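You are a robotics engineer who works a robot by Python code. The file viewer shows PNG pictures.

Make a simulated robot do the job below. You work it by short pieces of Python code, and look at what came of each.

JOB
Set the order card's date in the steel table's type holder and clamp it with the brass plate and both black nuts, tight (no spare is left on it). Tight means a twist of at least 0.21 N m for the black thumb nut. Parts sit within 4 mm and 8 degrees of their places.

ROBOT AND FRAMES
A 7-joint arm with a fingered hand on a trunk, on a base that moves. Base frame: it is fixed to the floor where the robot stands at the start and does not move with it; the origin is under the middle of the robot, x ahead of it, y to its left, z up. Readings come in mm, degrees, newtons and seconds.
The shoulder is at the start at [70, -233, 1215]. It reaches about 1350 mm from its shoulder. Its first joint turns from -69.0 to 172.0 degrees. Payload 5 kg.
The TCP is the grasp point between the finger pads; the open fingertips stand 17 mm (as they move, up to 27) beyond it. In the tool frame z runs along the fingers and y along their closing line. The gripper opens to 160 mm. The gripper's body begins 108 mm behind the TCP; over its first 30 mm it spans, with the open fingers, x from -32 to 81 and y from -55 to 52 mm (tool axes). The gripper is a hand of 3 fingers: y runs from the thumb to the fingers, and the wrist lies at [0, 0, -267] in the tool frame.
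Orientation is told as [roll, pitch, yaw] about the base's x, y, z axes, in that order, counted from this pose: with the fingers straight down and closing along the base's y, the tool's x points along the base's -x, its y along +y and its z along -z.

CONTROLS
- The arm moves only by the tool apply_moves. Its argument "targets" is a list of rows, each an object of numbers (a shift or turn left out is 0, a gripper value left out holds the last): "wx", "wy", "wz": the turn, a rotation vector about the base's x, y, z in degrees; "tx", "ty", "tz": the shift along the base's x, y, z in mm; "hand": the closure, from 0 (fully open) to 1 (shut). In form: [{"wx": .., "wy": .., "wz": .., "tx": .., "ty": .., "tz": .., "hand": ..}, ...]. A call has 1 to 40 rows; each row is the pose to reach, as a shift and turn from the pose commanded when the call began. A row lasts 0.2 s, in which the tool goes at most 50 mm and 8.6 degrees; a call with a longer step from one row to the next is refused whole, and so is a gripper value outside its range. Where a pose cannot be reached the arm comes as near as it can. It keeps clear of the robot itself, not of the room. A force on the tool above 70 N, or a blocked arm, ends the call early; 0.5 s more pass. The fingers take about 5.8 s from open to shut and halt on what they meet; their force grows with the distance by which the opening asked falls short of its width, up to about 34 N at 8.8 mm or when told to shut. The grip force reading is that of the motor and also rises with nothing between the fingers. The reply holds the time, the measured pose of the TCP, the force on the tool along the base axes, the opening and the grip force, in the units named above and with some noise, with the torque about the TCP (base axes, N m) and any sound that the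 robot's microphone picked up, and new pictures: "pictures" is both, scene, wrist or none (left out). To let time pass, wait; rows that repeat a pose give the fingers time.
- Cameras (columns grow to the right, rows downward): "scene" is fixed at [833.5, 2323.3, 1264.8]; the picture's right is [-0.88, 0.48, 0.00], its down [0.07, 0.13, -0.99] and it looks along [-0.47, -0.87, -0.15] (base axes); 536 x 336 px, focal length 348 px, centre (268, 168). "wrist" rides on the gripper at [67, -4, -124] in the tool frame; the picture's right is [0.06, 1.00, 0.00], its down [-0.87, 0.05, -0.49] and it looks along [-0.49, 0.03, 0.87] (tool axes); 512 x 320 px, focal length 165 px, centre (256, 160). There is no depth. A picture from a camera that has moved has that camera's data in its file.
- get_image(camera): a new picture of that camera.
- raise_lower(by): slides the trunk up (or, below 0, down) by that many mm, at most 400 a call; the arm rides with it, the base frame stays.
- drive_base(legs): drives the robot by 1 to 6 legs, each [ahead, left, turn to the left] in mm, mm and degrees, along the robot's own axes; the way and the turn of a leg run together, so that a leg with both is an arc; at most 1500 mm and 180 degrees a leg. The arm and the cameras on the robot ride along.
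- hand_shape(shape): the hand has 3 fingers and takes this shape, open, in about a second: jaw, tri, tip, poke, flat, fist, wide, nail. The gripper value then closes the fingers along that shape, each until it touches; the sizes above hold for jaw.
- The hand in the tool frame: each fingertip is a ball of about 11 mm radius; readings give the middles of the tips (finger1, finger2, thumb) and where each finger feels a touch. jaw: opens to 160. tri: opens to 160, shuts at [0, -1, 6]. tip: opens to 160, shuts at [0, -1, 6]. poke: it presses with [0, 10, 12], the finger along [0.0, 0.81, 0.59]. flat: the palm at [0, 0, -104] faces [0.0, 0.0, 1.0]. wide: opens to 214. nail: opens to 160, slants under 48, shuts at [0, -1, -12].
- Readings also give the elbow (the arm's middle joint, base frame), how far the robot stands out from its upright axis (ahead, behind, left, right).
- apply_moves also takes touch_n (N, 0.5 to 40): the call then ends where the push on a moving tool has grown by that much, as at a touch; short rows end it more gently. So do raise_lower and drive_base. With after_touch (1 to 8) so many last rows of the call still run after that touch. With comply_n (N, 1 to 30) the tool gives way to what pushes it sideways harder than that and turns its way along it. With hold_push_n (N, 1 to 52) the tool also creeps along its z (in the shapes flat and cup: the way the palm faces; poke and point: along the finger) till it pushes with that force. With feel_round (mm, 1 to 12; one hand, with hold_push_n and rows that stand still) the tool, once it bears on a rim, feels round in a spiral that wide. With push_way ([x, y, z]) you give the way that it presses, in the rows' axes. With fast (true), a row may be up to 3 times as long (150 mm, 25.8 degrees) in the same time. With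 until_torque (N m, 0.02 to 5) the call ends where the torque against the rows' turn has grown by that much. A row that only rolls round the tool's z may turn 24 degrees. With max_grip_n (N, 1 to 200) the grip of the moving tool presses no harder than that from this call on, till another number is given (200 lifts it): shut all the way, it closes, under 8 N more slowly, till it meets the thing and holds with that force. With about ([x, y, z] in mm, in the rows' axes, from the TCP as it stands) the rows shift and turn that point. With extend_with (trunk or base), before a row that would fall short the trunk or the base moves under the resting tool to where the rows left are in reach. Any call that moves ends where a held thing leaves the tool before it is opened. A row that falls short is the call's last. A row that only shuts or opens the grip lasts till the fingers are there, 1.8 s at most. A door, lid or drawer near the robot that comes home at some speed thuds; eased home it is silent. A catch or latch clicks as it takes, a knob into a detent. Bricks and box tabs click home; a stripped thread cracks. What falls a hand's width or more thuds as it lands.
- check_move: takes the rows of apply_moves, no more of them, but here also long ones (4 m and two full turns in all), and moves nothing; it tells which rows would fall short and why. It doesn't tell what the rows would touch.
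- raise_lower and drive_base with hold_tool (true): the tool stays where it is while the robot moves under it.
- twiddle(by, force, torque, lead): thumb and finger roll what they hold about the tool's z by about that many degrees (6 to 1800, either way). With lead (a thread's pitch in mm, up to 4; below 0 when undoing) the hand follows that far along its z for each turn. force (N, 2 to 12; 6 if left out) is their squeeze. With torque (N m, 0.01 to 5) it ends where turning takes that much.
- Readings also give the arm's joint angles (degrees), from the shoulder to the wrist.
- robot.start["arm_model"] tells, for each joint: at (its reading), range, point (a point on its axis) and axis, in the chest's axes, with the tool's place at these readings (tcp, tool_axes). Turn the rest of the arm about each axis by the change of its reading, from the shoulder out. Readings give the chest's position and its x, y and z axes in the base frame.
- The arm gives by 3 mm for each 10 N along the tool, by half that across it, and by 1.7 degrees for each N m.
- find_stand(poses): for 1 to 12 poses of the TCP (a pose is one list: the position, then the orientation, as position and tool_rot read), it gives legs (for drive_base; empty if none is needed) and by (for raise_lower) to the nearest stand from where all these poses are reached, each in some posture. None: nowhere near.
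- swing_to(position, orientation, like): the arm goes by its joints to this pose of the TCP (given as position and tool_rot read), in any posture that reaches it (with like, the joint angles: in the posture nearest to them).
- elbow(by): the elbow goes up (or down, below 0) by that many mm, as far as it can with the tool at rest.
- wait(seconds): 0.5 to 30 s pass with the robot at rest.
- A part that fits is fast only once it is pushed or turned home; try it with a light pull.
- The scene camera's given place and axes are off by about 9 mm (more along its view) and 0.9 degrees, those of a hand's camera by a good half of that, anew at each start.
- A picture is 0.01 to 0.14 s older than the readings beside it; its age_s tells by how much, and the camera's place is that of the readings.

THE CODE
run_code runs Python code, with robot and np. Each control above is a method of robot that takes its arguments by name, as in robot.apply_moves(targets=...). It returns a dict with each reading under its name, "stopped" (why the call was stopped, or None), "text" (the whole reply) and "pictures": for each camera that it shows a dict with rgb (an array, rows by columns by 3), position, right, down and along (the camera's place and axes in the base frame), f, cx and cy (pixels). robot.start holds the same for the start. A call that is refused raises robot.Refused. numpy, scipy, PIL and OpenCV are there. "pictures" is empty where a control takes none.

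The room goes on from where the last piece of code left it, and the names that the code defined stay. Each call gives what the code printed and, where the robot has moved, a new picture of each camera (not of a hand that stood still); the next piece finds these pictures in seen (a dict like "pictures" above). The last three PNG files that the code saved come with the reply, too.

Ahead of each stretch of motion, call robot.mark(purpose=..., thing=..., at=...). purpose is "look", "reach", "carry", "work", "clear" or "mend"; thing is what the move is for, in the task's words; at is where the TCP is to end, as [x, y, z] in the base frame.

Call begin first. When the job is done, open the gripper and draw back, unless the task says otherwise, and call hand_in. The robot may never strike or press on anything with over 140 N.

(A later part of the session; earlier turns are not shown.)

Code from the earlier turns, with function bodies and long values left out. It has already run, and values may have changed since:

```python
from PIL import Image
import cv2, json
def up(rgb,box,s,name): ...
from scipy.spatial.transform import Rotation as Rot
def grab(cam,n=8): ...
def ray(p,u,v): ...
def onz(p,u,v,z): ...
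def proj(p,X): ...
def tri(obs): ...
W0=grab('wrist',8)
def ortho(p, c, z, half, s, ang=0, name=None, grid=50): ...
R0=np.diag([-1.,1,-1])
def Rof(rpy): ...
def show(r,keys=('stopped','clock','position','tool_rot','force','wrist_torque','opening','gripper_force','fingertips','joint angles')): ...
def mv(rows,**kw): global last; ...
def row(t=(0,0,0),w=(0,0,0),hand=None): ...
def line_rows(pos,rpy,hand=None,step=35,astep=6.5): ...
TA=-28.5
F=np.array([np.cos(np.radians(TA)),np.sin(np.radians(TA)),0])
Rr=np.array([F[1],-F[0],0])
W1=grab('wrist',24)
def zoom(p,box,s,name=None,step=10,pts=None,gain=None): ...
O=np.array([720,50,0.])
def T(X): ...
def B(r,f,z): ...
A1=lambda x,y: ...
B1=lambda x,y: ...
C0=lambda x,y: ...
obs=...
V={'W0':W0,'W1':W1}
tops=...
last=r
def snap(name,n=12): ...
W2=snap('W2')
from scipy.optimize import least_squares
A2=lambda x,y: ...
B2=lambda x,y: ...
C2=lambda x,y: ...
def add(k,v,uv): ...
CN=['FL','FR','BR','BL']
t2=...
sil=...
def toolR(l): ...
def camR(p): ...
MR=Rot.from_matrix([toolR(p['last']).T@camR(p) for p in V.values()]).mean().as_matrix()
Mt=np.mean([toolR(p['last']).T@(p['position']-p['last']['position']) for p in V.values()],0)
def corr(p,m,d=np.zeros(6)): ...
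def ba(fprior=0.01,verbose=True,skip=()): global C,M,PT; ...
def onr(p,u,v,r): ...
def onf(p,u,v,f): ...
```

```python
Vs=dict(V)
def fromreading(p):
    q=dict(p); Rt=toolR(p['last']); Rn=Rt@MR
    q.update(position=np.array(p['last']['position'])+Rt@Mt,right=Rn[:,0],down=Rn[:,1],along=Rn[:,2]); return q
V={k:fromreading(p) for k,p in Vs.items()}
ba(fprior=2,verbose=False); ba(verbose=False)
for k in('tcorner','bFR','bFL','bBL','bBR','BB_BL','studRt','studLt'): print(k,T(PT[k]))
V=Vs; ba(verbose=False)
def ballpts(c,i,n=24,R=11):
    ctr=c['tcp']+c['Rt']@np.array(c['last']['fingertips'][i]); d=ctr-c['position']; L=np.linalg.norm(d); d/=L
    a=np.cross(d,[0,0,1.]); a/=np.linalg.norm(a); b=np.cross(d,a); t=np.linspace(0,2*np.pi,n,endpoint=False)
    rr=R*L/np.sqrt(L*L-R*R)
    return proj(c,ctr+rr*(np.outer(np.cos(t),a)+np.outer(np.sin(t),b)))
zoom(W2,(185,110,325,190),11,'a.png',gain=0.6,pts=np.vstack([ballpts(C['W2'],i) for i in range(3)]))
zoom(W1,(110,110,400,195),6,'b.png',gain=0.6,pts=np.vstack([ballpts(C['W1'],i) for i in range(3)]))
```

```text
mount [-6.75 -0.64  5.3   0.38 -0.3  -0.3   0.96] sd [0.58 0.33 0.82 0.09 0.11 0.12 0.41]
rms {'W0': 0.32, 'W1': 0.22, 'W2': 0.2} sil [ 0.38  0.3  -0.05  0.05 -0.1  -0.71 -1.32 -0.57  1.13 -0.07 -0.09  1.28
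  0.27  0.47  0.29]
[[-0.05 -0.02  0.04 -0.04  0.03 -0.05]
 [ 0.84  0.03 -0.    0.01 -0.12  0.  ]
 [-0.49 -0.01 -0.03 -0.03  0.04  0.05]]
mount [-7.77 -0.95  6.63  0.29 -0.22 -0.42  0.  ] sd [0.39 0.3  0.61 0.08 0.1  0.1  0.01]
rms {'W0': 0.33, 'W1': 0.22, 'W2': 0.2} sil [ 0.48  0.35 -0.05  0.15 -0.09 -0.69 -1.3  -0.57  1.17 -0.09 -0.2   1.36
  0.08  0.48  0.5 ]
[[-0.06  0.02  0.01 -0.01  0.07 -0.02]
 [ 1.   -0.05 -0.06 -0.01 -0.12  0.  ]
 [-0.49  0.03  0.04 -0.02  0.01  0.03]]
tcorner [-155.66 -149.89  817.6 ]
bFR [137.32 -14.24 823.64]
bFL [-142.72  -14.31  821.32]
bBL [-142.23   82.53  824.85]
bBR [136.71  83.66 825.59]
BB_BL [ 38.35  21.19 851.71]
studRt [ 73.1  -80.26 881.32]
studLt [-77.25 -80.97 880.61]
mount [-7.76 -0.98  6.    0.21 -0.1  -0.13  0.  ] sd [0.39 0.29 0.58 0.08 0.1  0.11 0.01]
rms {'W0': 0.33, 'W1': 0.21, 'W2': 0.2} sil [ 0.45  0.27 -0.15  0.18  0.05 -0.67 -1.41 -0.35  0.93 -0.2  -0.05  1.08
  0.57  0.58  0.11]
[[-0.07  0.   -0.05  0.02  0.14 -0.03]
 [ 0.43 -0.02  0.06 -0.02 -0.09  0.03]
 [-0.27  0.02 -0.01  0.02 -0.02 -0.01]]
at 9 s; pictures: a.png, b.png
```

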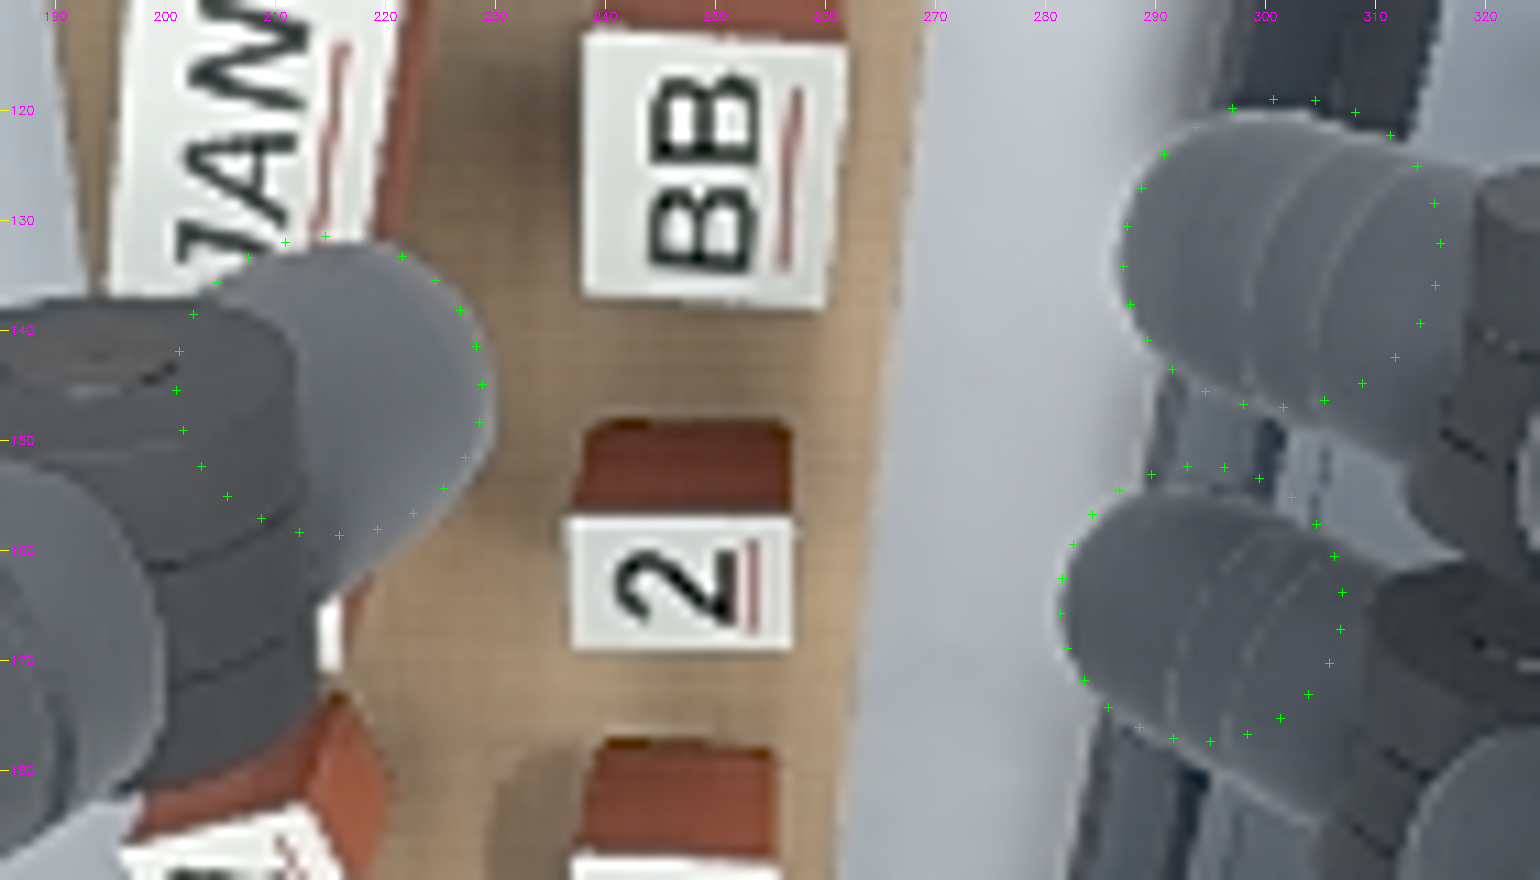

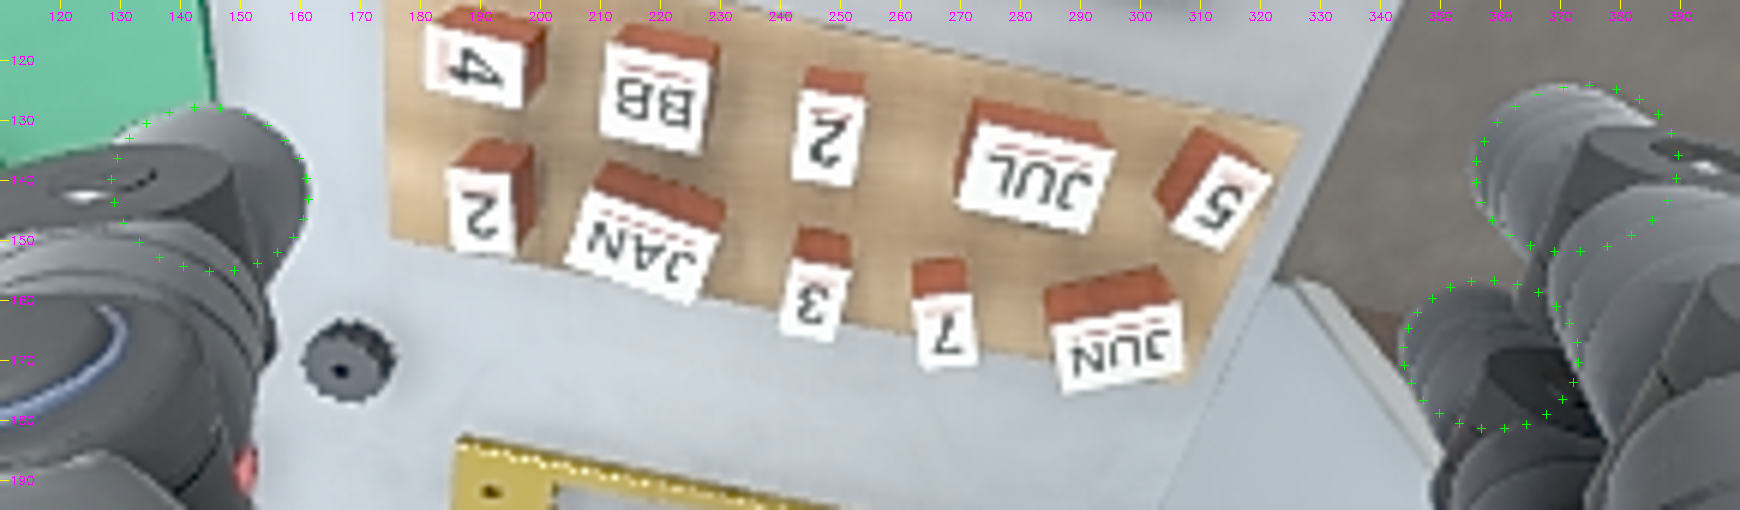

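```python
def toolpt(c,u,v,axis,val):
    o,d=ray(c,u,v); o=c['Rt'].T@(o-c['tcp']); d=c['Rt'].T@d; return o+d*(val-o[axis])/d[axis]
c=C['W2']
for x in (11,13): print('thumb hub',toolpt(c,193,143.7,0,x),toolpt(c,212,143.7,0,x),toolpt(c,174.3,145,0,x))
for x in (25,27): print('f1 hub',toolpt(c,335.5,129.8,0,x),toolpt(c,319,128,0,x),toolpt(c,352.5,133,0,x))
for x in (-5,-3): print('f2 hub',toolpt(c,323.5,169.2,0,x))
for x in (12,14): print('thumb mid hub',toolpt(c,122,170,0,x))
for x in (26,28): print('f1 mid hub',toolpt(c,396,158,0,x))
```

```text
thumb hub [ 11.   -44.57 -18.05] [ 11.   -32.46 -16.22] [ 11.   -55.25 -21.73]
thumb hub [ 13.   -42.91 -22.31] [ 13.   -31.32 -20.55] [ 13.   -53.14 -25.82]
f1 hub [ 25.    49.5  -12.54] [ 25.    38.88 -10.95] [ 25.    58.79 -16.94]
f1 hub [ 27.    46.2  -18.92] [ 27.    36.22 -17.42] [ 27.    54.94 -23.05]
f2 hub [ -5.    48.76 -14.56]
f2 hub [ -3.    47.05 -17.84]
thumb mid hub [ 12.   -65.54 -53.78]
thumb mid hub [ 14.   -62.94 -56.58]
f1 mid hub [ 26.    60.78 -51.96]
f1 mid hub [ 28.    56.68 -56.09]
at 9 s; pictures: none, as the robot has not moved
```

```python
ba(fprior=1,verbose=False)
for k in('BB_FL','BB_FR','BB_BR','BB_BL','JAN_FR','pL_FR','pL_BR','pR_FR','pR_BR'): print(k,T(PT[k]))
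def rpy_of(Rt): return Rot.from_matrix(Rt@R0).as_euler('xyz',degrees=True)
def Rth(th): return Rof([0,0,TA+90+th]).as_matrix()@R0
def now():
    p=robot.get_image(camera='wrist')['pictures']['wrist']; c=corr(p,M); return c['tcp'],c['Rt']
def hv(op): return 1-op/160
CMD={'p':B(53.5,-3.3,915),'R':Rth(0)}
def go(poses,**kw):
    # poses: list of (pos, R, hand) absolute commanded poses
    rows=[row(np.array(p)-CMD['p'],Rot.from_matrix(R@CMD['R'].T).as_rotvec(degrees=True),h) for p,R,h in poses]
    r=mv(rows,**kw)
    if r['stopped'] or 'hold_push_n' in kw or 'comply_n' in kw:
        CMD['p']=np.array(r['position']); 
        if r['stopped'] and np.abs(poses[-1][1]-CMD['R']).max()>0.01: CMD['R']=toolR(r)
        else: CMD['R']=poses[-1][1]
    else: CMD['p']=np.array(poses[-1][0]); CMD['R']=poses[-1][1]
    return r
def seg(p0,R0_,p1,R1,n,h=None,ease=True):
    w=Rot.from_matrix(R1@R0_.T).as_rotvec(); v=np.ones(n)
    if ease and n>2: v[0]=v[-1]=0.5
    return [(p0+(p1-p0)*k,Rot.from_rotvec(w*k).as_matrix()@R0_,h) for k in np.cumsum(v)/v.sum()]
def rep(r):
    tcp,Rt=now()
    print('stopped:',r['stopped'],'t',r['clock'],'| cmd',T(CMD['p']),'read',T(r['position']),'cam',T(tcp),'| rot',r['tool_rot'],rpy_of(Rt),rpy_of(CMD['R']))
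    skip=('clock','position','tool_rot','elbow','trunk','robot x','stands','chest','joints allow')
    print('\n'.join(l for l in r['text'].split('\n') if not l.startswith(skip)))
    print('tips',[T(tcp+Rt@np.array(t)) for t in r['fingertips']])
Rg=Rth(17.5); tgt=B(54.1,30.4,851.6+16)-Rg@np.array([0,-27.2,4.6])
robot.mark(purpose='reach',thing='type BB',at=list(tgt))
r=go(seg(CMD['p'],CMD['R'],tgt,Rg,6,hv(29))); rep(r)
W3=snap('W3'); c=corr(W3,M)
zoom(W3,(170,40,340,200),7,'a.png',gain=0.7,pts=np.vstack([ballpts(c,i) for i in range(3)]+[proj(c,np.array(list(PT.values())))]))
```

```text
mount [-7.02 -0.75  5.02  0.28 -0.15 -0.04  0.72] sd [0.57 0.32 0.8  0.09 0.1  0.12 0.4 ]
rms {'W0': 0.32, 'W1': 0.21, 'W2': 0.2} sil [ 0.39  0.24 -0.14  0.12  0.06 -0.67 -1.4  -0.35  0.9  -0.18  0.05  1.
  0.74  0.61 -0.04]
[[-0.06 -0.03 -0.03  0.    0.09 -0.06]
 [ 0.38  0.04  0.1  -0.01 -0.09  0.03]
 [-0.25 -0.01 -0.07  0.01 -0.    0.  ]]
BB_FL [ 39.99  -5.88 851.59]
BB_FR [ 68.35  -5.82 851.6 ]
BB_BR [ 68.18  20.44 851.6 ]
BB_BL [ 39.9   20.58 851.6 ]
JAN_FR [ 70.42  38.12 851.59]
pL_FR [-55.56 -99.5  857.25]
pL_BR [-56.15 -60.93 857.23]
pR_FR [  88.82 -100.47  857.24]
pR_BR [ 89.2  -61.52 857.24]
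stopped: None t 10.7 | cmd [ 62.28   4.46 872.2 ] read [ 60.79   4.56 873.7 ] cam [ 61.6    4.91 871.85] | rot [-0.1, 0.0, 79.0] [-0.11 -0.06 78.89] [ 0.  0. 79.]
force: [1.1, -0.9, -0.2]
wrist_torque: [-0.02, 0.02, 0.02]
opening: 27.9
gripper_force: 0.0
shape: tip
fingertips: [[13.8, 25.0, 5.9], [-15.9, 25.0, 5.9], [-0.2, -25.9, 5.7]]
joint angles: [118.5, 15.3, -126.4, 110.3, -54.9, 16.2, 12.3]
tips [array([ 82.23, -14.81, 865.88]), array([ 53.89, -23.69, 865.91]), array([ 53.66,  29.58, 866.19])]
at 11 s; pictures: scene, wrist, a.png
```

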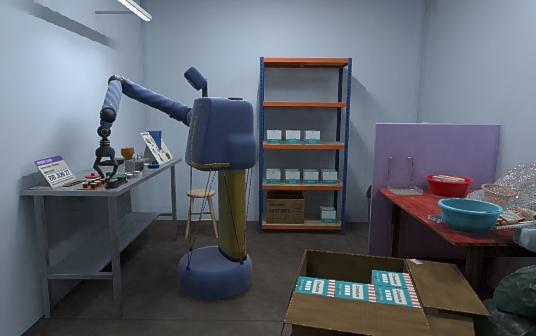

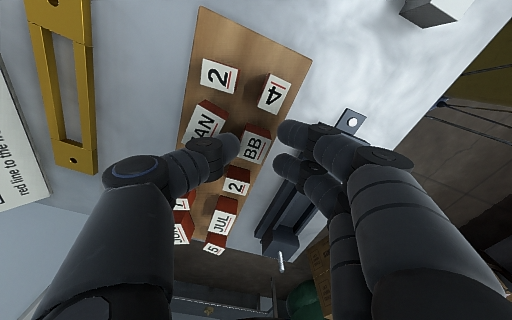

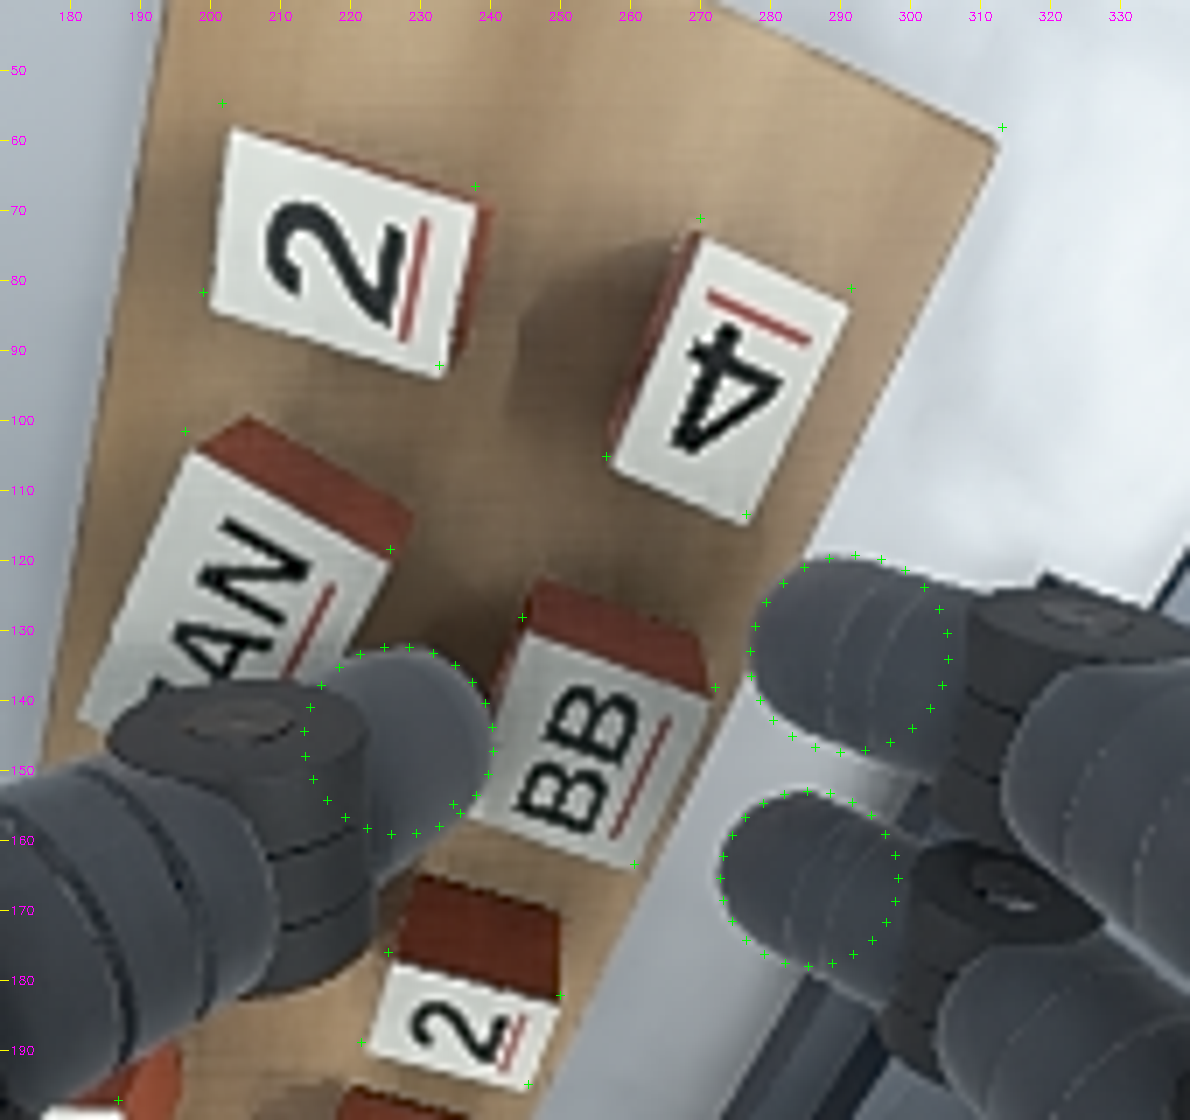

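```python
from scipy.ndimage import map_coordinates
WD={'BB':28,'JUN':40,'JAN':40,'JUL':40,'2':18,'2b':18,'3':18,'4':18,'5':18,'7':18}
P={'zt':[851.6],'H':[-1.2,-80.7,-0.2],'zp':[857.3],'hd':[54.7,90.2,19.4],'board':[-1,34.4,-0.2,140,49],'bias':[0.1],'zb':[823.5],
'BB':[54.1,7.3,0],'2':[4.9,8.3,3.4],'7':[-43.5,63.4,20],'JUN':[-99.1,57.6,25],'JAN':[53.1,54.7,-11],'3':[-0.8,61.7,0.8],'JUL':[-56.1,7.5,0],'5':[-111.6,3.5,-13.5],'2b':[100.4,52.6,5.2],'4':[103.1,8.4,89.3]}
P={k:np.array(v,float) for k,v in P.items()}
def rect(r,f,a,hw,hd,z,off=0):
    a=np.radians(a); ex=np.cos(a)*Rr+np.sin(a)*F; ey=-np.sin(a)*Rr+np.cos(a)*F; c=B(r,f,z)+off*ex
    return np.array([c-hw*ex-hd*ey,c+hw*ex-hd*ey,c+hw*ex+hd*ey,c-hw*ex+hd*ey])
def quad(P,k):
    if k in WD: return rect(*P[k],WD[k]/2,13,P['zt'][0])
    if k.startswith('s_'): return rect(*P[k],WD[k[2:]]/2,13,P['zs'][0])
    if k=='board': return rect(*P[k],P['zb'][0])
    a,b,d=P['hd']
    if k in('pL','pR'): return rect(*P['H'],(b-a)/2,d,P['zp'][0],(a+b)/2*(1 if k=='pR' else -1))
def handmask(c,pad=1.5):
    m=np.zeros((320,512),np.uint8)
    for i,t in enumerate(c['last']['fingertips']):
        t=np.array(t); s=-1 if i==2 else 1
        ch=[(t,11.5),(t+[0,s*(9 if i==2 else 15),-23],15.5),(t+[0,s*28,-59],19 if i==2 else 17),(np.array([t[0],s*40,-110]),17)]
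        if c['last'].get('shape')=='nail': ch[1]=(t+[0,s*20,-18],17); ch[2]=(t+[0,s*42,-48],21)
        for (a,ra),(b,rb) in zip(ch[:-1],ch[1:]):
            for k in np.linspace(0,1,12):
                X=c['tcp']+c['Rt']@(a+(b-a)*k); R=ra+(rb-ra)*k+pad
                d=X-c['position'];L=np.linalg.norm(d);d/=L;e1=np.cross(d,[0,0,1.]);e1/=np.linalg.norm(e1);e2=np.cross(d,e1);tt=np.linspace(0,6.283,20)
                Q=X+R*L/np.sqrt(L*L-R*R)*(np.outer(np.cos(tt),e1)+np.outer(np.sin(tt),e2))
                if ((Q-c['position'])@c['along']).min()>3: cv2.fillConvexPoly(m,np.round(proj(c,Q)-.5).astype(np.int32),1)
    return m
def edgepts(c,Q,rng,white,mask,thr=12,edges=range(4)):
    g=c['flt'][...,2] if white else c['flt'].mean(2); q=proj(c,Q); ctr=q.mean(0); out=[]
    if ((Q-c['position'])@c['along']).min()<20: return out
    for e in edges:
        a,b=q[e],q[(e+1)%4]; L=np.linalg.norm(b-a)
        if L<5 or L>600: continue
        t=(b-a)/L; n=np.array([t[1],-t[0]]); 
        if n@((a+b)/2-ctr)<0: n=-n
        ss=np.arange(-rng-.5,rng+.51,0.1)
        for s in np.arange(1.8,L-1.7,1.0 if L<60 else 2.0):
            p=a+t*s
            if not(3<p[0]<509 and 3<p[1]<317) or mask[int(p[1]),int(p[0])]: continue
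            xy=p+np.outer(ss,n)-.5; pr=map_coordinates(g,[xy[:,1],xy[:,0]],order=1); d=pr[:-10]-pr[10:]
            if not white: d=np.abs(d)
            i=d.argmax()
            if d[i]<(40 if white else thr) or i in(0,len(d)-1): continue
            w=np.clip(d-0.6*d[i],0,None)*(np.abs(np.arange(len(d))-i)<10)
            out.append((e,*(p+n*(w@ss[5:-5])/w.sum())))
    return out
def eres(c,Q,E):
    q=proj(c,Q); ctr=q.mean(0); t=np.roll(q,-1,0)-q; n=np.stack([t[:,1],-t[:,0]],1); n/=np.linalg.norm(n,axis=1)[:,None]
    n*=np.sign(((q+t/2-ctr)*n).sum(1))[:,None]; e=E[:,0].astype(int)
    return ((E[:,1:]-q[e])*n[e]).sum(1)
D={};EP={};VIS={}
iswhite=lambda k:k in WD or k.startswith('s_')
def cam(v): return corr(V[v],M,D.get(v,np.zeros(6)))
def measure(v,rng,only=None):
    c=cam(v); m=handmask(c)|V[v].get('mask',0); EP[v]={}
    for k in VIS[v]:
        if only and not only(k): continue
        mm=m
        if k=='board':
            mm=m.copy()
            for j in VIS[v]:
                if j in WD: Q=quad(P,j); cv2.fillConvexPoly(mm,cv2.convexHull(proj(c,np.vstack([Q,Q-[0,0,28]])).astype(np.int32)),1)
            mm=cv2.dilate(mm,np.ones((5,5),np.uint8))
        E=edgepts(c,quad(P,k),rng,iswhite(k),mm)
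        if len(E)>5: EP[v][k]=np.array(E)
def vres(v,P,m,d):
    c=corr(V[v],m,d); l=V[v]['last']
    r=[(eres(c,quad(P,k),E)-(P['bias'][0] if iswhite(k) else 0))/(0.5 if iswhite(k) else 1.5 if k=='board' else 0.7) for k,E in EP[v].items()]
    return np.concatenate(r+[d[:3]/0.7,d[3:]/0.12,(c['tcp']-l['position'])/0.7,Rot.from_matrix(c['Rt']@toolR(l).T).as_rotvec(degrees=True)/0.12])
def locate(v,vis):
    VIS[v]=list(vis); D[v]=np.zeros(6); D[v][:3]=(np.array(V[v]['last']['position'])-cam(v)['tcp'])/2
    for rng in(3,1.8,1.3):
        measure(v,rng); s=least_squares(lambda d:vres(v,P,M,d),D[v],loss='soft_l1'); D[v]=s.x
    c=cam(v); print(v,'tcp',T(c['tcp']),'rpy',rpy_of(c['Rt']),'d',D[v],'n',len(s.fun),'med %.2f'%np.median(np.abs(s.fun)))
    return c
def bundle(keys,views=None,mount=True):
    global M
    views=views or list(EP); M0=M.copy()
    def un(x):
        Q=dict(P); i=7+6*len(views)
        for k in keys: Q[k]=x[i:i+len(P[k])]; i+=len(P[k])
        return (x[:7] if mount else M0),x[7:7+6*len(views)].reshape(-1,6),Q
    x0=np.concatenate([M]+[D[v] for v in views]+[P[k] for k in keys])
    def res(x):
        m,d,Q=un(x); s=[]
        for v,i,pts in sil:
            c=corr(V[v],m); ctr=c['tcp']+c['Rt']@np.array(c['last']['fingertips'][i])
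            for q in pts:
                o,dd=ray(c,*q); s.append((np.linalg.norm(np.cross(ctr-o,dd))-(11.5 if i==2 else 10.7))/1.0)
        return np.concatenate([vres(v,Q,m,d[i]) for i,v in enumerate(views)]+[s,m[:3]/4,m[3:6]/0.5,[m[6]/0.7],(x-x0)/30])
    s=least_squares(res,x0,loss='soft_l1',max_nfev=15); M,d,Q=un(s.x); P.update(Q)
    for i,v in enumerate(views): D[v]=d[i]
    print('M',M); print({k:np.round(P[k],2).tolist() for k in keys})
ALL=list(WD)+['board','pL','pR']
A3=lambda x,y:(170+x/7,40+y/7)
sil+= [('W3',0,[A3(750,650),A3(780,582),A3(835,556),A3(772,720)]),('W3',1,[A3(719,878),A3(745,817),A3(805,790),A3(740,930)]),('W3',2,[A3(494,740),A3(472,678),A3(405,644),A3(462,815)])]
locate('W0',['JUN','5','4','JUL','pL','pR','board']); 
for v in('W1','W2','W3'): locate(v,ALL)
import time; t0=time.time()
bundle(list(P))
for v in EP: measure(v,1.3)
bundle(list(P)); print(time.time()-t0)
for v in EP: c=cam(v); print(v,T(c['tcp']),T(V[v]['last']['position']),D[v])
def overlay(v,box,s,name,gain=0.7):
    c=cam(v); im=zoom(V[v],box,s,gain=gain)
    for k in VIS[v]:
        q=(proj(c,quad(P,k))-box[:2])*s; cv2.polylines(im,[np.round(q).astype(np.int32)],True,(0,255,0),1)
        for e in EP[v].get(k,[]): cv2.circle(im,tuple(np.round((e[1:]-box[:2])*s).astype(int).tolist()),1,(255,0,255),-1)
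    Image.fromarray(im).save(name)
overlay('W3',(160,0,380,280),4,'a.png'); overlay('W1',(165,25,345,185),7,'b.png')
```

```text
W0 tcp [-176.37 -339.23 1100.03] rpy [ 0.01  0.17 -0.01] d [-0.43 -0.08 -0.67 -0.02  0.09 -0.06] n 154 med 0.24
W1 tcp [  -1.67  -35.75 1000.26] rpy [  0.32  -0.32 -19.85] d [ 0.08  0.36  0.42 -0.06 -0.12  0.12] n 726 med 0.27
W2 tcp [ 54.9   -2.56 914.64] rpy [-0.2  -0.13 61.6 ] d [-0.32 -0.16 -0.32  0.15 -0.01  0.08] n 888 med 0.34
W3 tcp [ 63.16   5.72 871.84] rpy [ 0.01 -0.15 78.99] d [-0.03 -1.76 -0.01  0.11  0.1   0.1 ] n 765 med 0.39
M [-6.44 -0.86  4.21  0.06 -0.19 -0.06  0.56]
{'zt': [851.81], 'H': [-2.31, -81.76, -0.36], 'zp': [857.8], 'hd': [55.28, 90.73, 19.71], 'board': [-1.94, 34.12, -0.31, 141.39, 50.46], 'bias': [0.05], 'zb': [822.1], 'BB': [53.41, 6.62, -0.26], '2': [3.83, 7.75, 3.15], '7': [-44.67, 63.02, 19.3], 'JUN': [-100.69, 57.64, 24.86], 'JAN': [52.33, 54.36, -10.5], '3': [-1.69, 61.26, -0.76], 'JUL': [-57.39, 7.09, -0.09], '5': [-113.31, 2.87, -12.62], '2b': [100.03, 52.11, 4.86], '4': [102.81, 7.71, 88.5]}
M [-6.52 -0.83  4.31  0.06 -0.18 -0.05  0.55]
{'zt': [851.82], 'H': [-2.29, -81.69, -0.38], 'zp': [857.88], 'hd': [55.21, 90.64, 19.68], 'board': [-1.89, 34.2, -0.31, 141.44, 50.74], 'bias': [0.05], 'zb': [821.09], 'BB': [53.38, 6.59, -0.31], '2': [3.84, 7.73, 3.18], '7': [-44.62, 62.97, 19.41], 'JUN': [-100.59, 57.61, 24.91], 'JAN': [52.29, 54.31, -10.51], '3': [-1.66, 61.16, -0.69], 'JUL': [-57.33, 7.08, -0.1], '5': [-113.21, 2.87, -12.7], '2b': [99.98, 52.05, 4.87], '4': [102.76, 7.68, 88.47]}
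3.8717031478881836
W0 [-176.65 -339.28 1100.17] [-176.56 -339.37 1099.6 ] [-0.34  0.19 -0.52  0.    0.05 -0.03]
W1 [  -1.89  -35.8  1000.69] [  -2.08  -36.4  1000.7 ] [ 0.14  0.58  0.86 -0.05  0.    0.06]
W2 [ 53.86  -2.71 915.04] [ 53.52  -1.32 915.2 ] [ 0.05  0.82  0.09  0.04 -0.01 -0.01]
W3 [ 62.13   5.39 872.  ] [ 60.79   4.56 873.7 ] [ 0.17 -0.69  0.16 -0.01  0.03  0.02]
at 11 s; pictures: a.png, b.png
```

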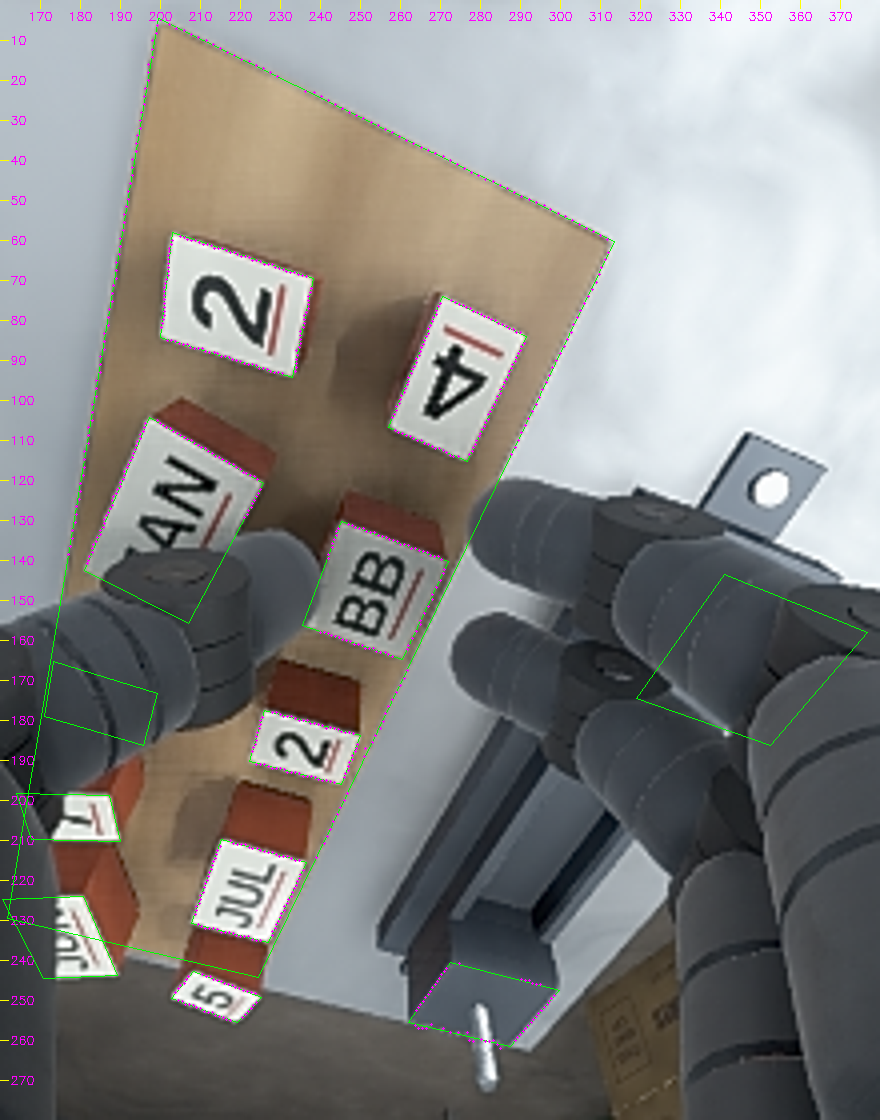

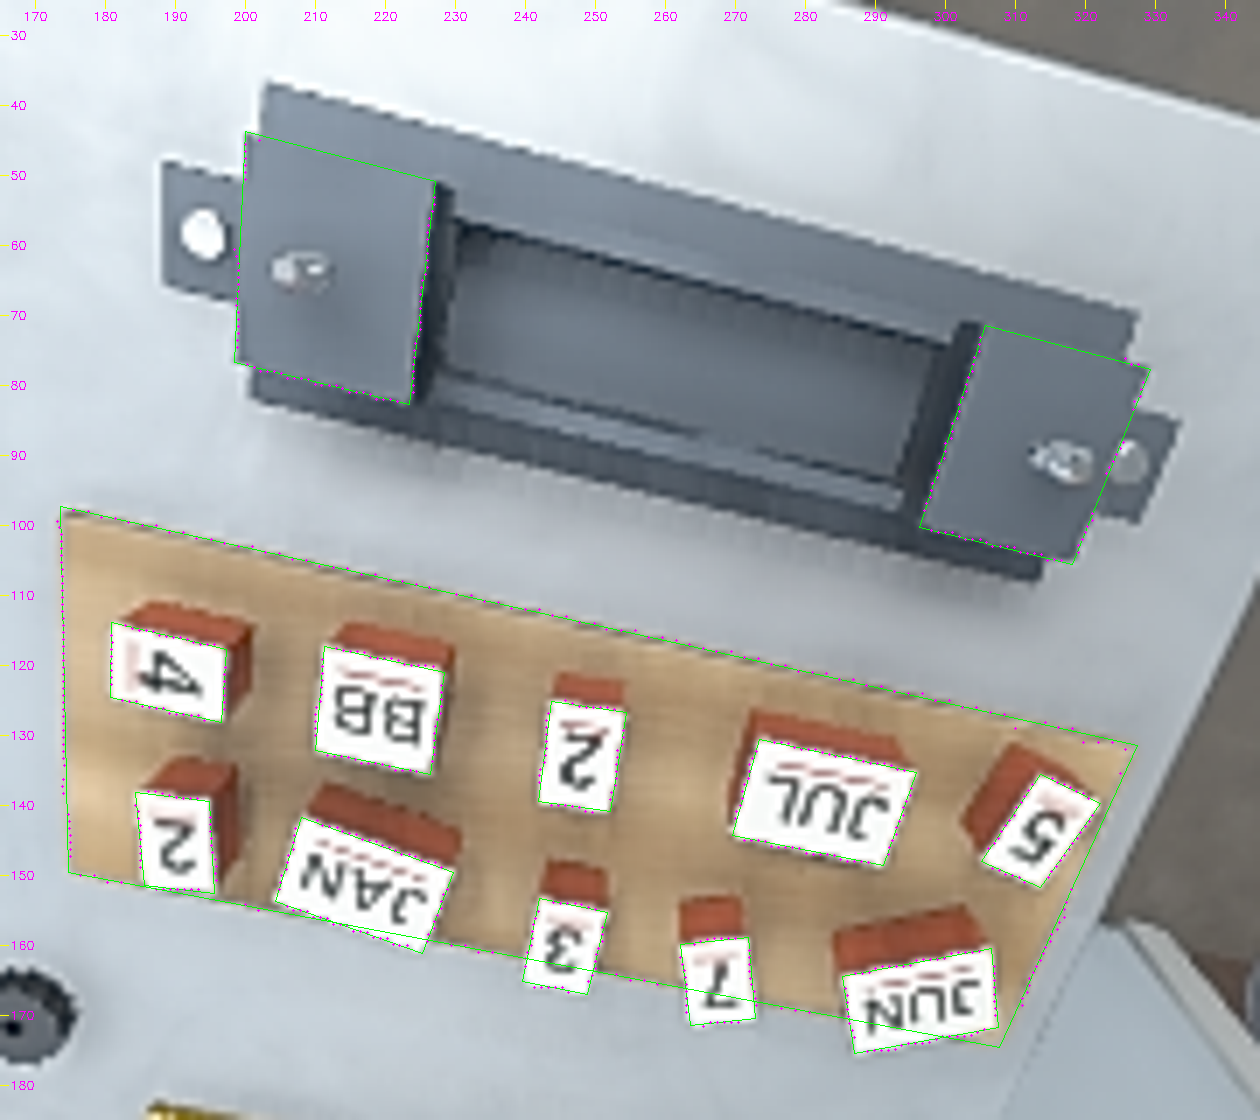

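```python
def dT(r=0,f=0,z=0): return r*Rr+f*F+np.array([0,0,z])
p0=CMD['p'].copy()
path=[dT(-0.8,0,-5),dT(-0.8,0,-9),dT(-0.8,-0.5,-9.2),dT(-0.8,-2.5,-9.2),dT(-0.8,-4.5,-9.2),dT(-0.8,-6,-9.2)]
robot.mark(purpose='reach',thing='type BB',at=list(p0+path[-1]))
r=go([(p0+d,Rg,None) for d in path],touch_n=4); rep(r)
def fit_type(v,k,w,x0,rngs=(4,2,1.3),tilt=True,zprior=None):
    # free 6-dof fit of one white face; x0=(r,f,ang,z)
    c=cam(v); m=handmask(c,0.3); x=np.array(list(x0)+[0,0.])
    def Qf(x):
        Q=rect(x[0],x[1],x[2],w/2,13,x[3]); ctr=Q.mean(0)
        return ctr+Rot.from_rotvec(x[4]*Rr+x[5]*F,degrees=True).apply(Q-ctr)
    for rng in rngs:
        E=np.array(edgepts(c,Qf(x),rng,True,m))
        s=least_squares(lambda x:np.concatenate([(eres(c,Qf(x),E)-P['bias'][0])/0.3,x[4:]/(3 if tilt else 0.01),[(x[3]-x0[3])/(zprior or 3)]]),x,loss='soft_l1'); x=s.x
    sd=np.sqrt(np.diag(np.linalg.inv(s.jac.T@s.jac)))
    print(k,'r,f,ang,z,tilt_r,tilt_f',x,'sd',sd,'n',np.bincount(E[:,0].astype(int),minlength=4))
    return x,Qf(x)
STAT=['JUN','JAN','JUL','2','2b','3','4','5','7','board','pL','pR']
W4=snap('W4'); c=locate('W4',STAT)
x,Q=fit_type('W4','BB',28,(53.4,1.6,0,851.8))
zoom(W4,(200,90,320,200),9,'a.png',gain=0.7,pts=proj(c,Q))
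```

```text
stopped: None t 12.2 | cmd [ 61.48  -1.54 863.  ] read [ 60.47  -0.51 863.1 ] cam [ 61.59   0.18 863.23] | rot [-0.2, 0.0, 79.0] [-0.19  0.04 78.89] [ 0.  0. 79.]
force: [0.0, 0.5, 0.1]
wrist_torque: [0.0, 0.03, -0.01]
opening: 28.8
gripper_force: 0.1
shape: tip
fingertips: [[13.8, 25.0, 5.9], [-15.9, 25.0, 5.9], [-0.2, -25.9, 5.7]]
joint angles: [117.7, 15.1, -126.3, 110.7, -54.8, 15.1, 13.0]
tips [array([ 82.23, -19.53, 857.25]), array([ 53.89, -28.41, 857.24]), array([ 53.66,  24.86, 857.62])]
W4 tcp [ 62.2   -0.99 862.04] rpy [-0.12 -0.01 78.84] d [-1.32  0.02 -1.2   0.06  0.07 -0.06] n 737 med 0.22
BB r,f,ang,z,tilt_r,tilt_f [ 53.51   0.58  -0.95 851.64   0.74  -0.22] sd [1.05 0.29 1.11 2.25 2.45 2.01] n [ 0 27  8 20]
at 12 s; pictures: scene, wrist, a.png
```

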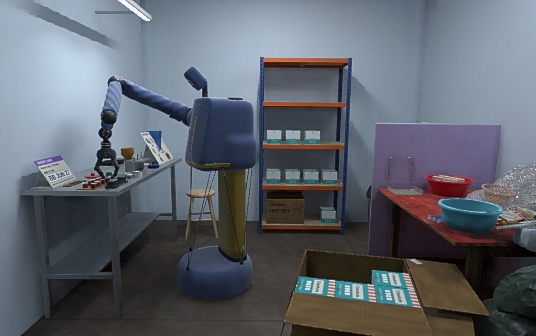

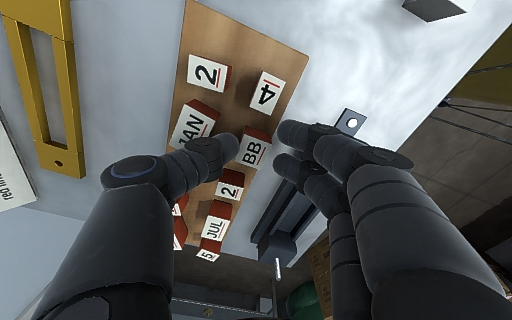

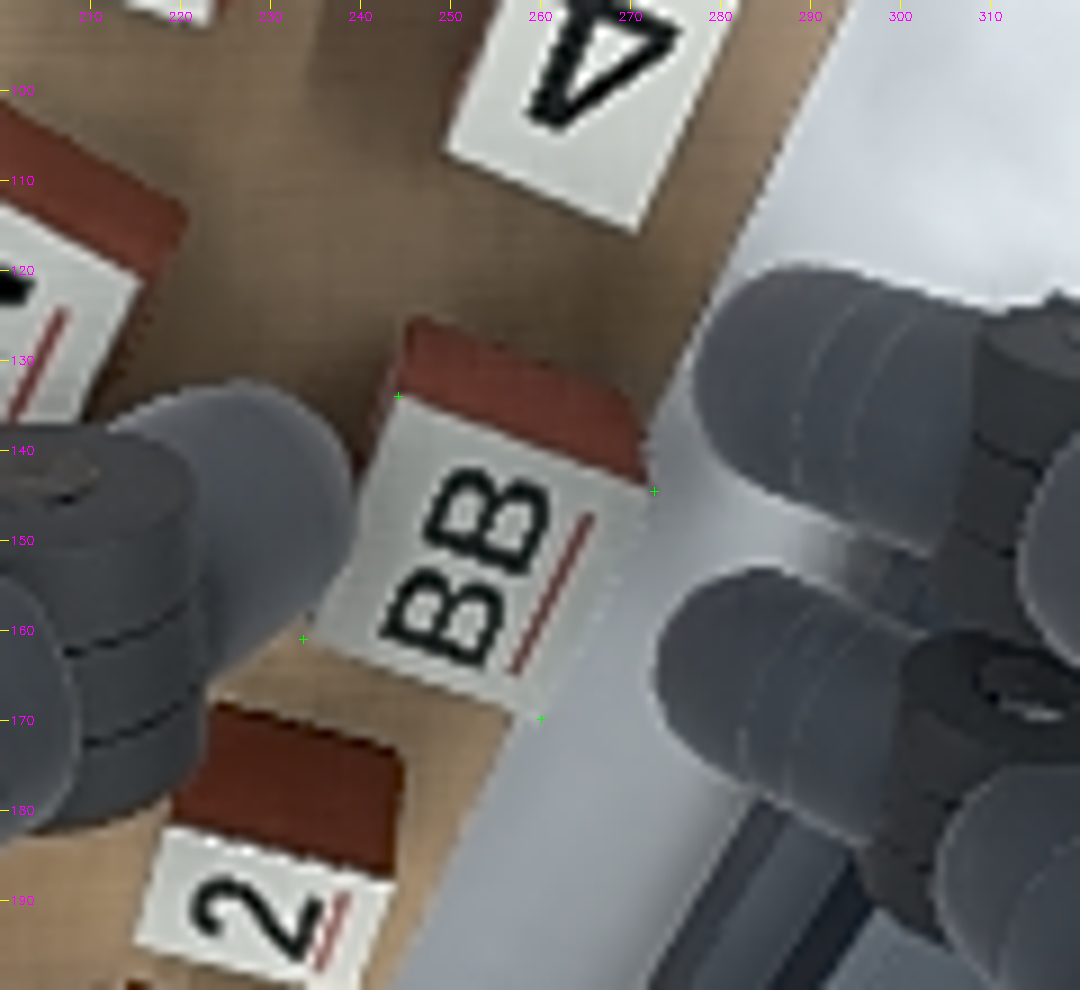

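```python
p0=CMD['p'].copy()
path=[dT(-0.6,2.2,-1.5),dT(-1.2,2.8,-5),dT(-1.2,2.8,-8.9)]
robot.mark(purpose='reach',thing='type BB',at=list(p0+path[-1]))
r=go([(p0+d,Rg,None) for d in path],touch_n=4); rep(r)
if not r['stopped']:
    r=go([(CMD['p']+dT(0,0.8,0),Rg,hv(19))]*2,max_grip_n=8); rep(r)
W5=snap('W5'); c=locate('W5',STAT)
x,Q=fit_type('W5','BB',28,(53.4,0.6,-1,851.8),zprior=0.3)
zoom(W5,(200,90,320,200),9,'a.png',gain=0.7,pts=proj(c,Q))
```

```text
stopped: None t 13.2 | cmd [ 60.28   1.26 854.1 ] read [ 60.39   1.73 853.3 ] cam [ 60.45   2.28 852.94] | rot [-0.2, 0.0, 79.0] [-0.21 -0.06 78.89] [ 0.  0. 79.]
force: [-0.3, 1.0, 0.7]
wrist_torque: [0.0, -0.01, -0.03]
opening: 28.6
gripper_force: 0.2
shape: tip
fingertips: [[13.8, 25.0, 5.9], [-15.9, 25.0, 5.9], [-0.2, -25.9, 5.7]]
touch: [-, -, [4.9, -40.9, 0.5]]
joint angles: [116.9, 15.0, -126.6, 110.2, -54.6, 14.6, 12.6]
tips [array([ 81.08, -17.44, 846.94]), array([ 52.74, -26.31, 846.97]), array([ 52.51,  26.95, 847.34])]
stopped: None t 14.5 | cmd [ 60.28   2.06 854.1 ] read [ 60.14   2.61 855.  ] cam [ 60.68   2.27 855.73] | rot [-0.2, 0.0, 79.0] [-0.17  0.04 78.87] [ 0.  0. 79.]
force: [0.3, 0.8, 0.0]
wrist_torque: [-0.01, -0.04, 0.02]
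opening: 20.9
gripper_force: 8.0
shape: tip
fingertips: [[15.5, 14.9, 3.8], [-15.9, 20.6, 5.6], [0.0, -20.1, 4.5]]
touch: [-, [-12.8, 12.5, 5.7], [-3.3, -11.2, 4.0]]
joint angles: [116.9, 15.0, -126.6, 110.1, -54.7, 14.7, 12.5]
tips [array([ 79.92,  -7.31, 851.9 ]), array([ 51.66, -22.12, 850.06]), array([ 54.68,  21.46, 851.29])]
W5 tcp [ 61.1    2.5  853.81] rpy [-0.11  0.01 78.84] d [ 0.01 -0.48 -1.92  0.04  0.05 -0.03] n 693 med 0.18
BB r,f,ang,z,tilt_r,tilt_f [ 53.56  -1.75  -2.55 851.8    1.69   0.46] sd [0.16 0.34 1.4  0.3  2.64 0.57] n [ 0 19  8 21]
at 14 s; pictures: scene, wrist, a.png
```

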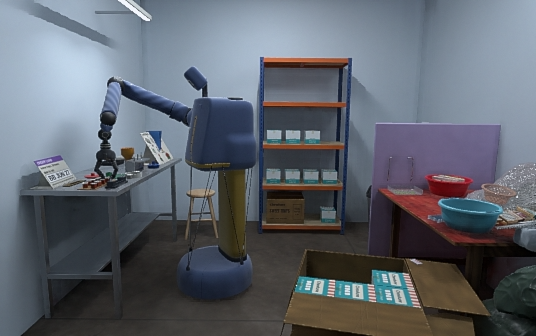

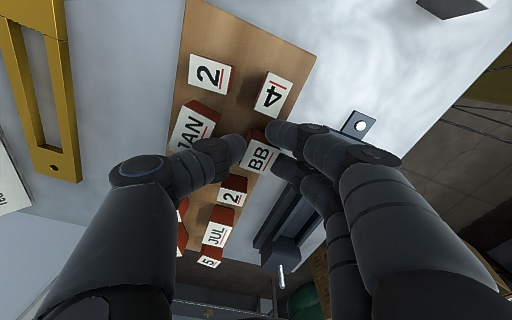

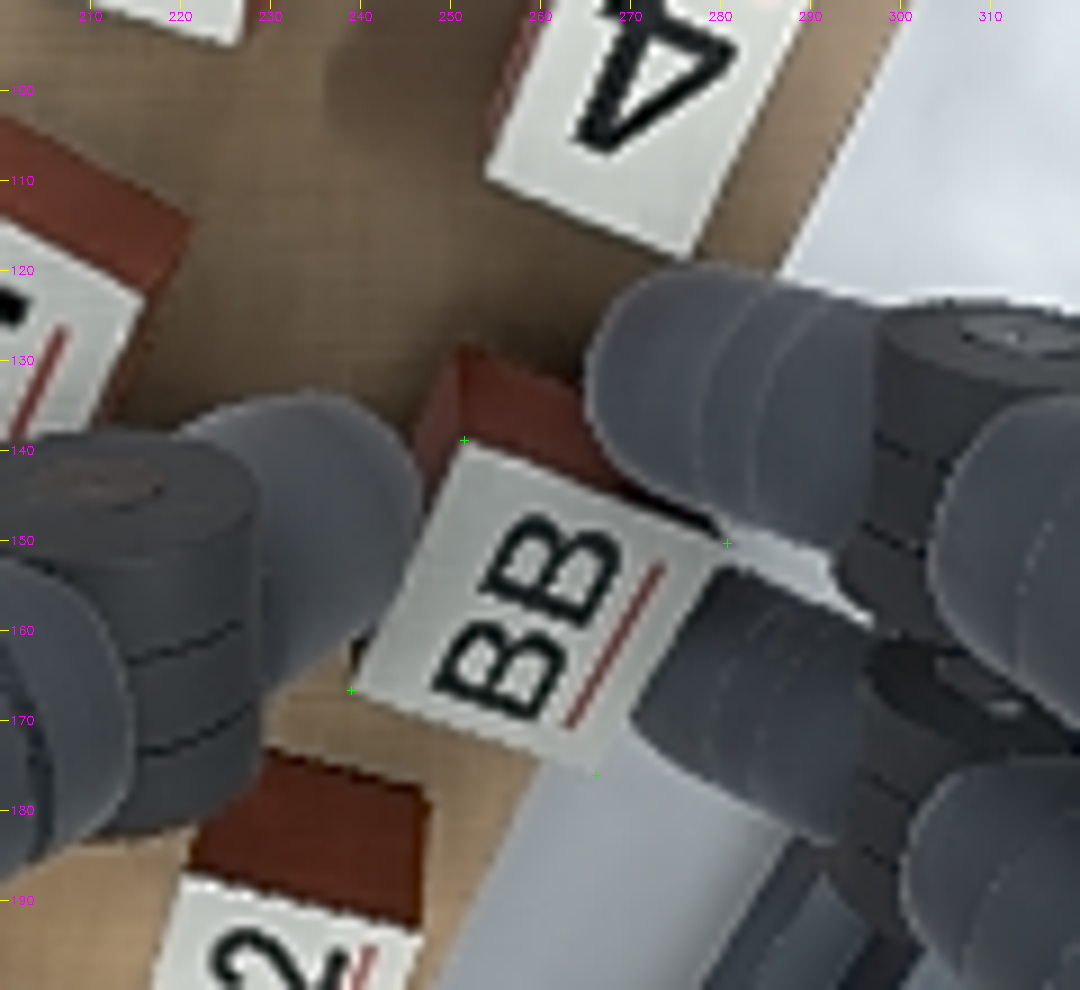

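```python
def flow(wps,R1=None,hand=None,step=30,astep=6.5,blend=25,r0=0.0,r1=1.0,h0=0.0,nmin=0):
    # rounded path from the commanded pose through wps; turn spread over [r0,r1] of the way
    pts=[CMD['p']]+[np.array(w,float) for w in wps]; R1=CMD['R'] if R1 is None else R1
    dense=[pts[0]]
    for a,b,c_ in zip(pts[:-2],pts[1:-1],pts[2:]):
        la,lc=np.linalg.norm(b-a),np.linalg.norm(c_-b); s=b+(a-b)*min(blend/la,0.5); e=b+(c_-b)*min(blend/lc,0.5)
        dense+=[(1-t)**2*s+2*t*(1-t)*b+t*t*e for t in np.linspace(0,1,12)]
    dense=np.array(dense+[pts[-1]]); L=np.r_[0,np.cumsum(np.linalg.norm(np.diff(dense,axis=0),axis=1))]
    w=Rot.from_matrix(R1@CMD['R'].T).as_rotvec(degrees=True)
    n=max(nmin,int(np.ceil(max(L[-1]/step,np.linalg.norm(w)/astep/(r1-r0))))+2)
    v=np.ones(n)
    if n>4: v[0]=v[-1]=0.35; v[1]=v[-2]=0.7
    s=np.cumsum(v)/v.sum(); out=[]
    for k in s:
        p=np.array([np.interp(k*L[-1],L,dense[:,i]) for i in range(3)])
        out.append((p,Rot.from_rotvec(w*np.clip((k-r0)/(r1-r0),0,1),degrees=True).as_matrix()@CMD['R'],hand if k>=h0 else None))
    return out
def slot(s,z,df=0):
    r,f,a=P['H']; a=np.radians(a); return B(r+s*np.cos(a)-df*np.sin(a),f+s*np.sin(a)+df*np.cos(a),z)
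def inhand(c,x):
    Rb=Rot.from_rotvec(x[4]*Rr+x[5]*F,degrees=True).as_matrix()@Rof([0,0,x[2]]).as_matrix()
    return c['Rt'].T@(B(x[0],x[1],x[3])-c['tcp']),c['Rt'].T@Rb
g,gR=inhand(c,x); print(g)
Rp=Rth(17.5+1.8); hov=slot(-40,890)-Rp@g
robot.mark(purpose='carry',thing='type BB',at=list(hov-[0,0,33]))
r=go(flow([CMD['p']+[0,0,52],hov+[0,0,12],hov],Rp,step=22,blend=18,r0=0.25)); rep(r)
W6=snap('W6'); c=locate('W6',STAT)
x0=T(c['tcp']+c['Rt']@g)
x,Q=fit_type('W6','BB',28,(x0[0],x0[1],-0.5,x0[2]),zprior=0.5); print(inhand(c,x)[0])
overlay('W6',(160,20,360,220),5,'a.png')
zoom(W6,(200,90,320,200),9,'b.png',gain=0.7,pts=proj(c,Q))
```

```text
[-8.47  1.81  2.  ]
stopped: stopped in row 9: the held thing left the tool; the commanded pose is now the measured one t 16.6 | cmd [-22.95 -66.51 906.  ] read [-22.95 -66.51 906.  ] cam [-21.36 -66.78 904.29] | rot [-0.1, 0.3, 80.2] [-0.05  0.17 80.12] [-0.1  0.3 80.2]
force: [-0.3, -0.3, -0.1]
wrist_torque: [-0.02, 0.02, -0.03]
opening: 19.4
gripper_force: 0.0
shape: tip
fingertips: [[15.2, 19.8, 6.5], [-15.1, 19.6, 6.6], [-0.3, -21.0, 3.7]]
joint angles: [118.8, 6.8, -120.3, 106.9, -57.1, 19.8, 18.0]
stopped in row 9: the held thing left the tool; the commanded pose is now the measured one
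tips [array([ -0.62, -80.68, 897.82]), array([-29.4 , -90.16, 897.63]), array([-28.34, -46.96, 900.61])]
W6 tcp [-21.94 -67.02 904.34] rpy [ 0.01 -0.12 80.25] d [ 0.74  1.25 -0.28  0.18  0.01  0.06] n 684 med 0.29
Traceback (most recent call last):
  File "code18", line 30, in <module>
    x,Q=fit_type('W6','BB',28,(x0[0],x0[1],-0.5,x0[2]),zprior=0.5); print(inhand(c,x)[0])
        ~~~~~~~~^^^^^^^^^^^^^^^^^^^^^^^^^^^^^^^^^^^^^^^^^^^^^^^^^^
  File "code16", line 15, in fit_type
    s=least_squares(lambda x:np.concatenate([(eres(c,Qf(x),E)-P['bias'][0])/0.3,x[4:]/(3 if tilt else 0.01),[(x[3]-x0[3])/(zprior or 3)]]),x,loss='soft_l1'); x=s.x
  File "code16", line 15, in <lambda>
    s=least_squares(lambda x:np.concatenate([(eres(c,Qf(x),E)-P['bias'][0])/0.3,x[4:]/(3 if tilt else 0.01),[(x[3]-x0[3])/(zprior or 3)]]),x,loss='soft_l1'); x=s.x
                                              ~~~~^^^^^^^^^^^
  File "code15", line 50, in eres
    n*=np.sign(((q+t/2-ctr)*n).sum(1))[:,None]; e=E[:,0].astype(int)
                                                  ~^^^^^
IndexError: too many indices for array: array is 1-dimensional, but 2 were indexed
at 17 s; pictures: scene, wrist
```

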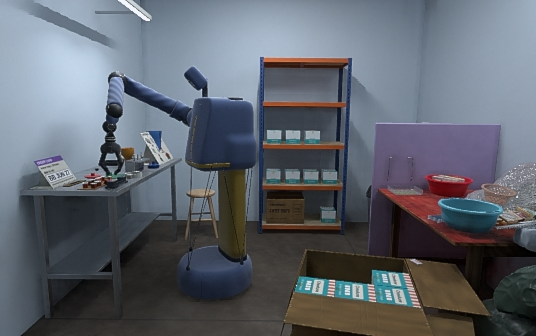

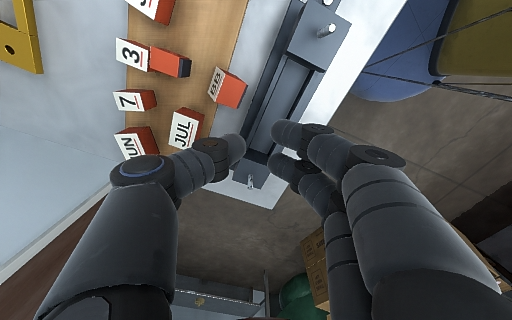

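```python
W6=snap('W6',24)
zoom(W6,(100,0,270,130),9,'a.png',gain=0.8)
S1=grab('scene',16); up(S1['rgb'],(60,160,140,200),16,'b.png')
ortho(cam('W6'),B(0,-20,0),823,(90,100),5,TA,'c.png',grid=10)
print(T(cam('W6')['position']))
```

```text
[  32.37  -41.31 1023.73]
at 17 s; pictures: a.png, b.png, c.png
```

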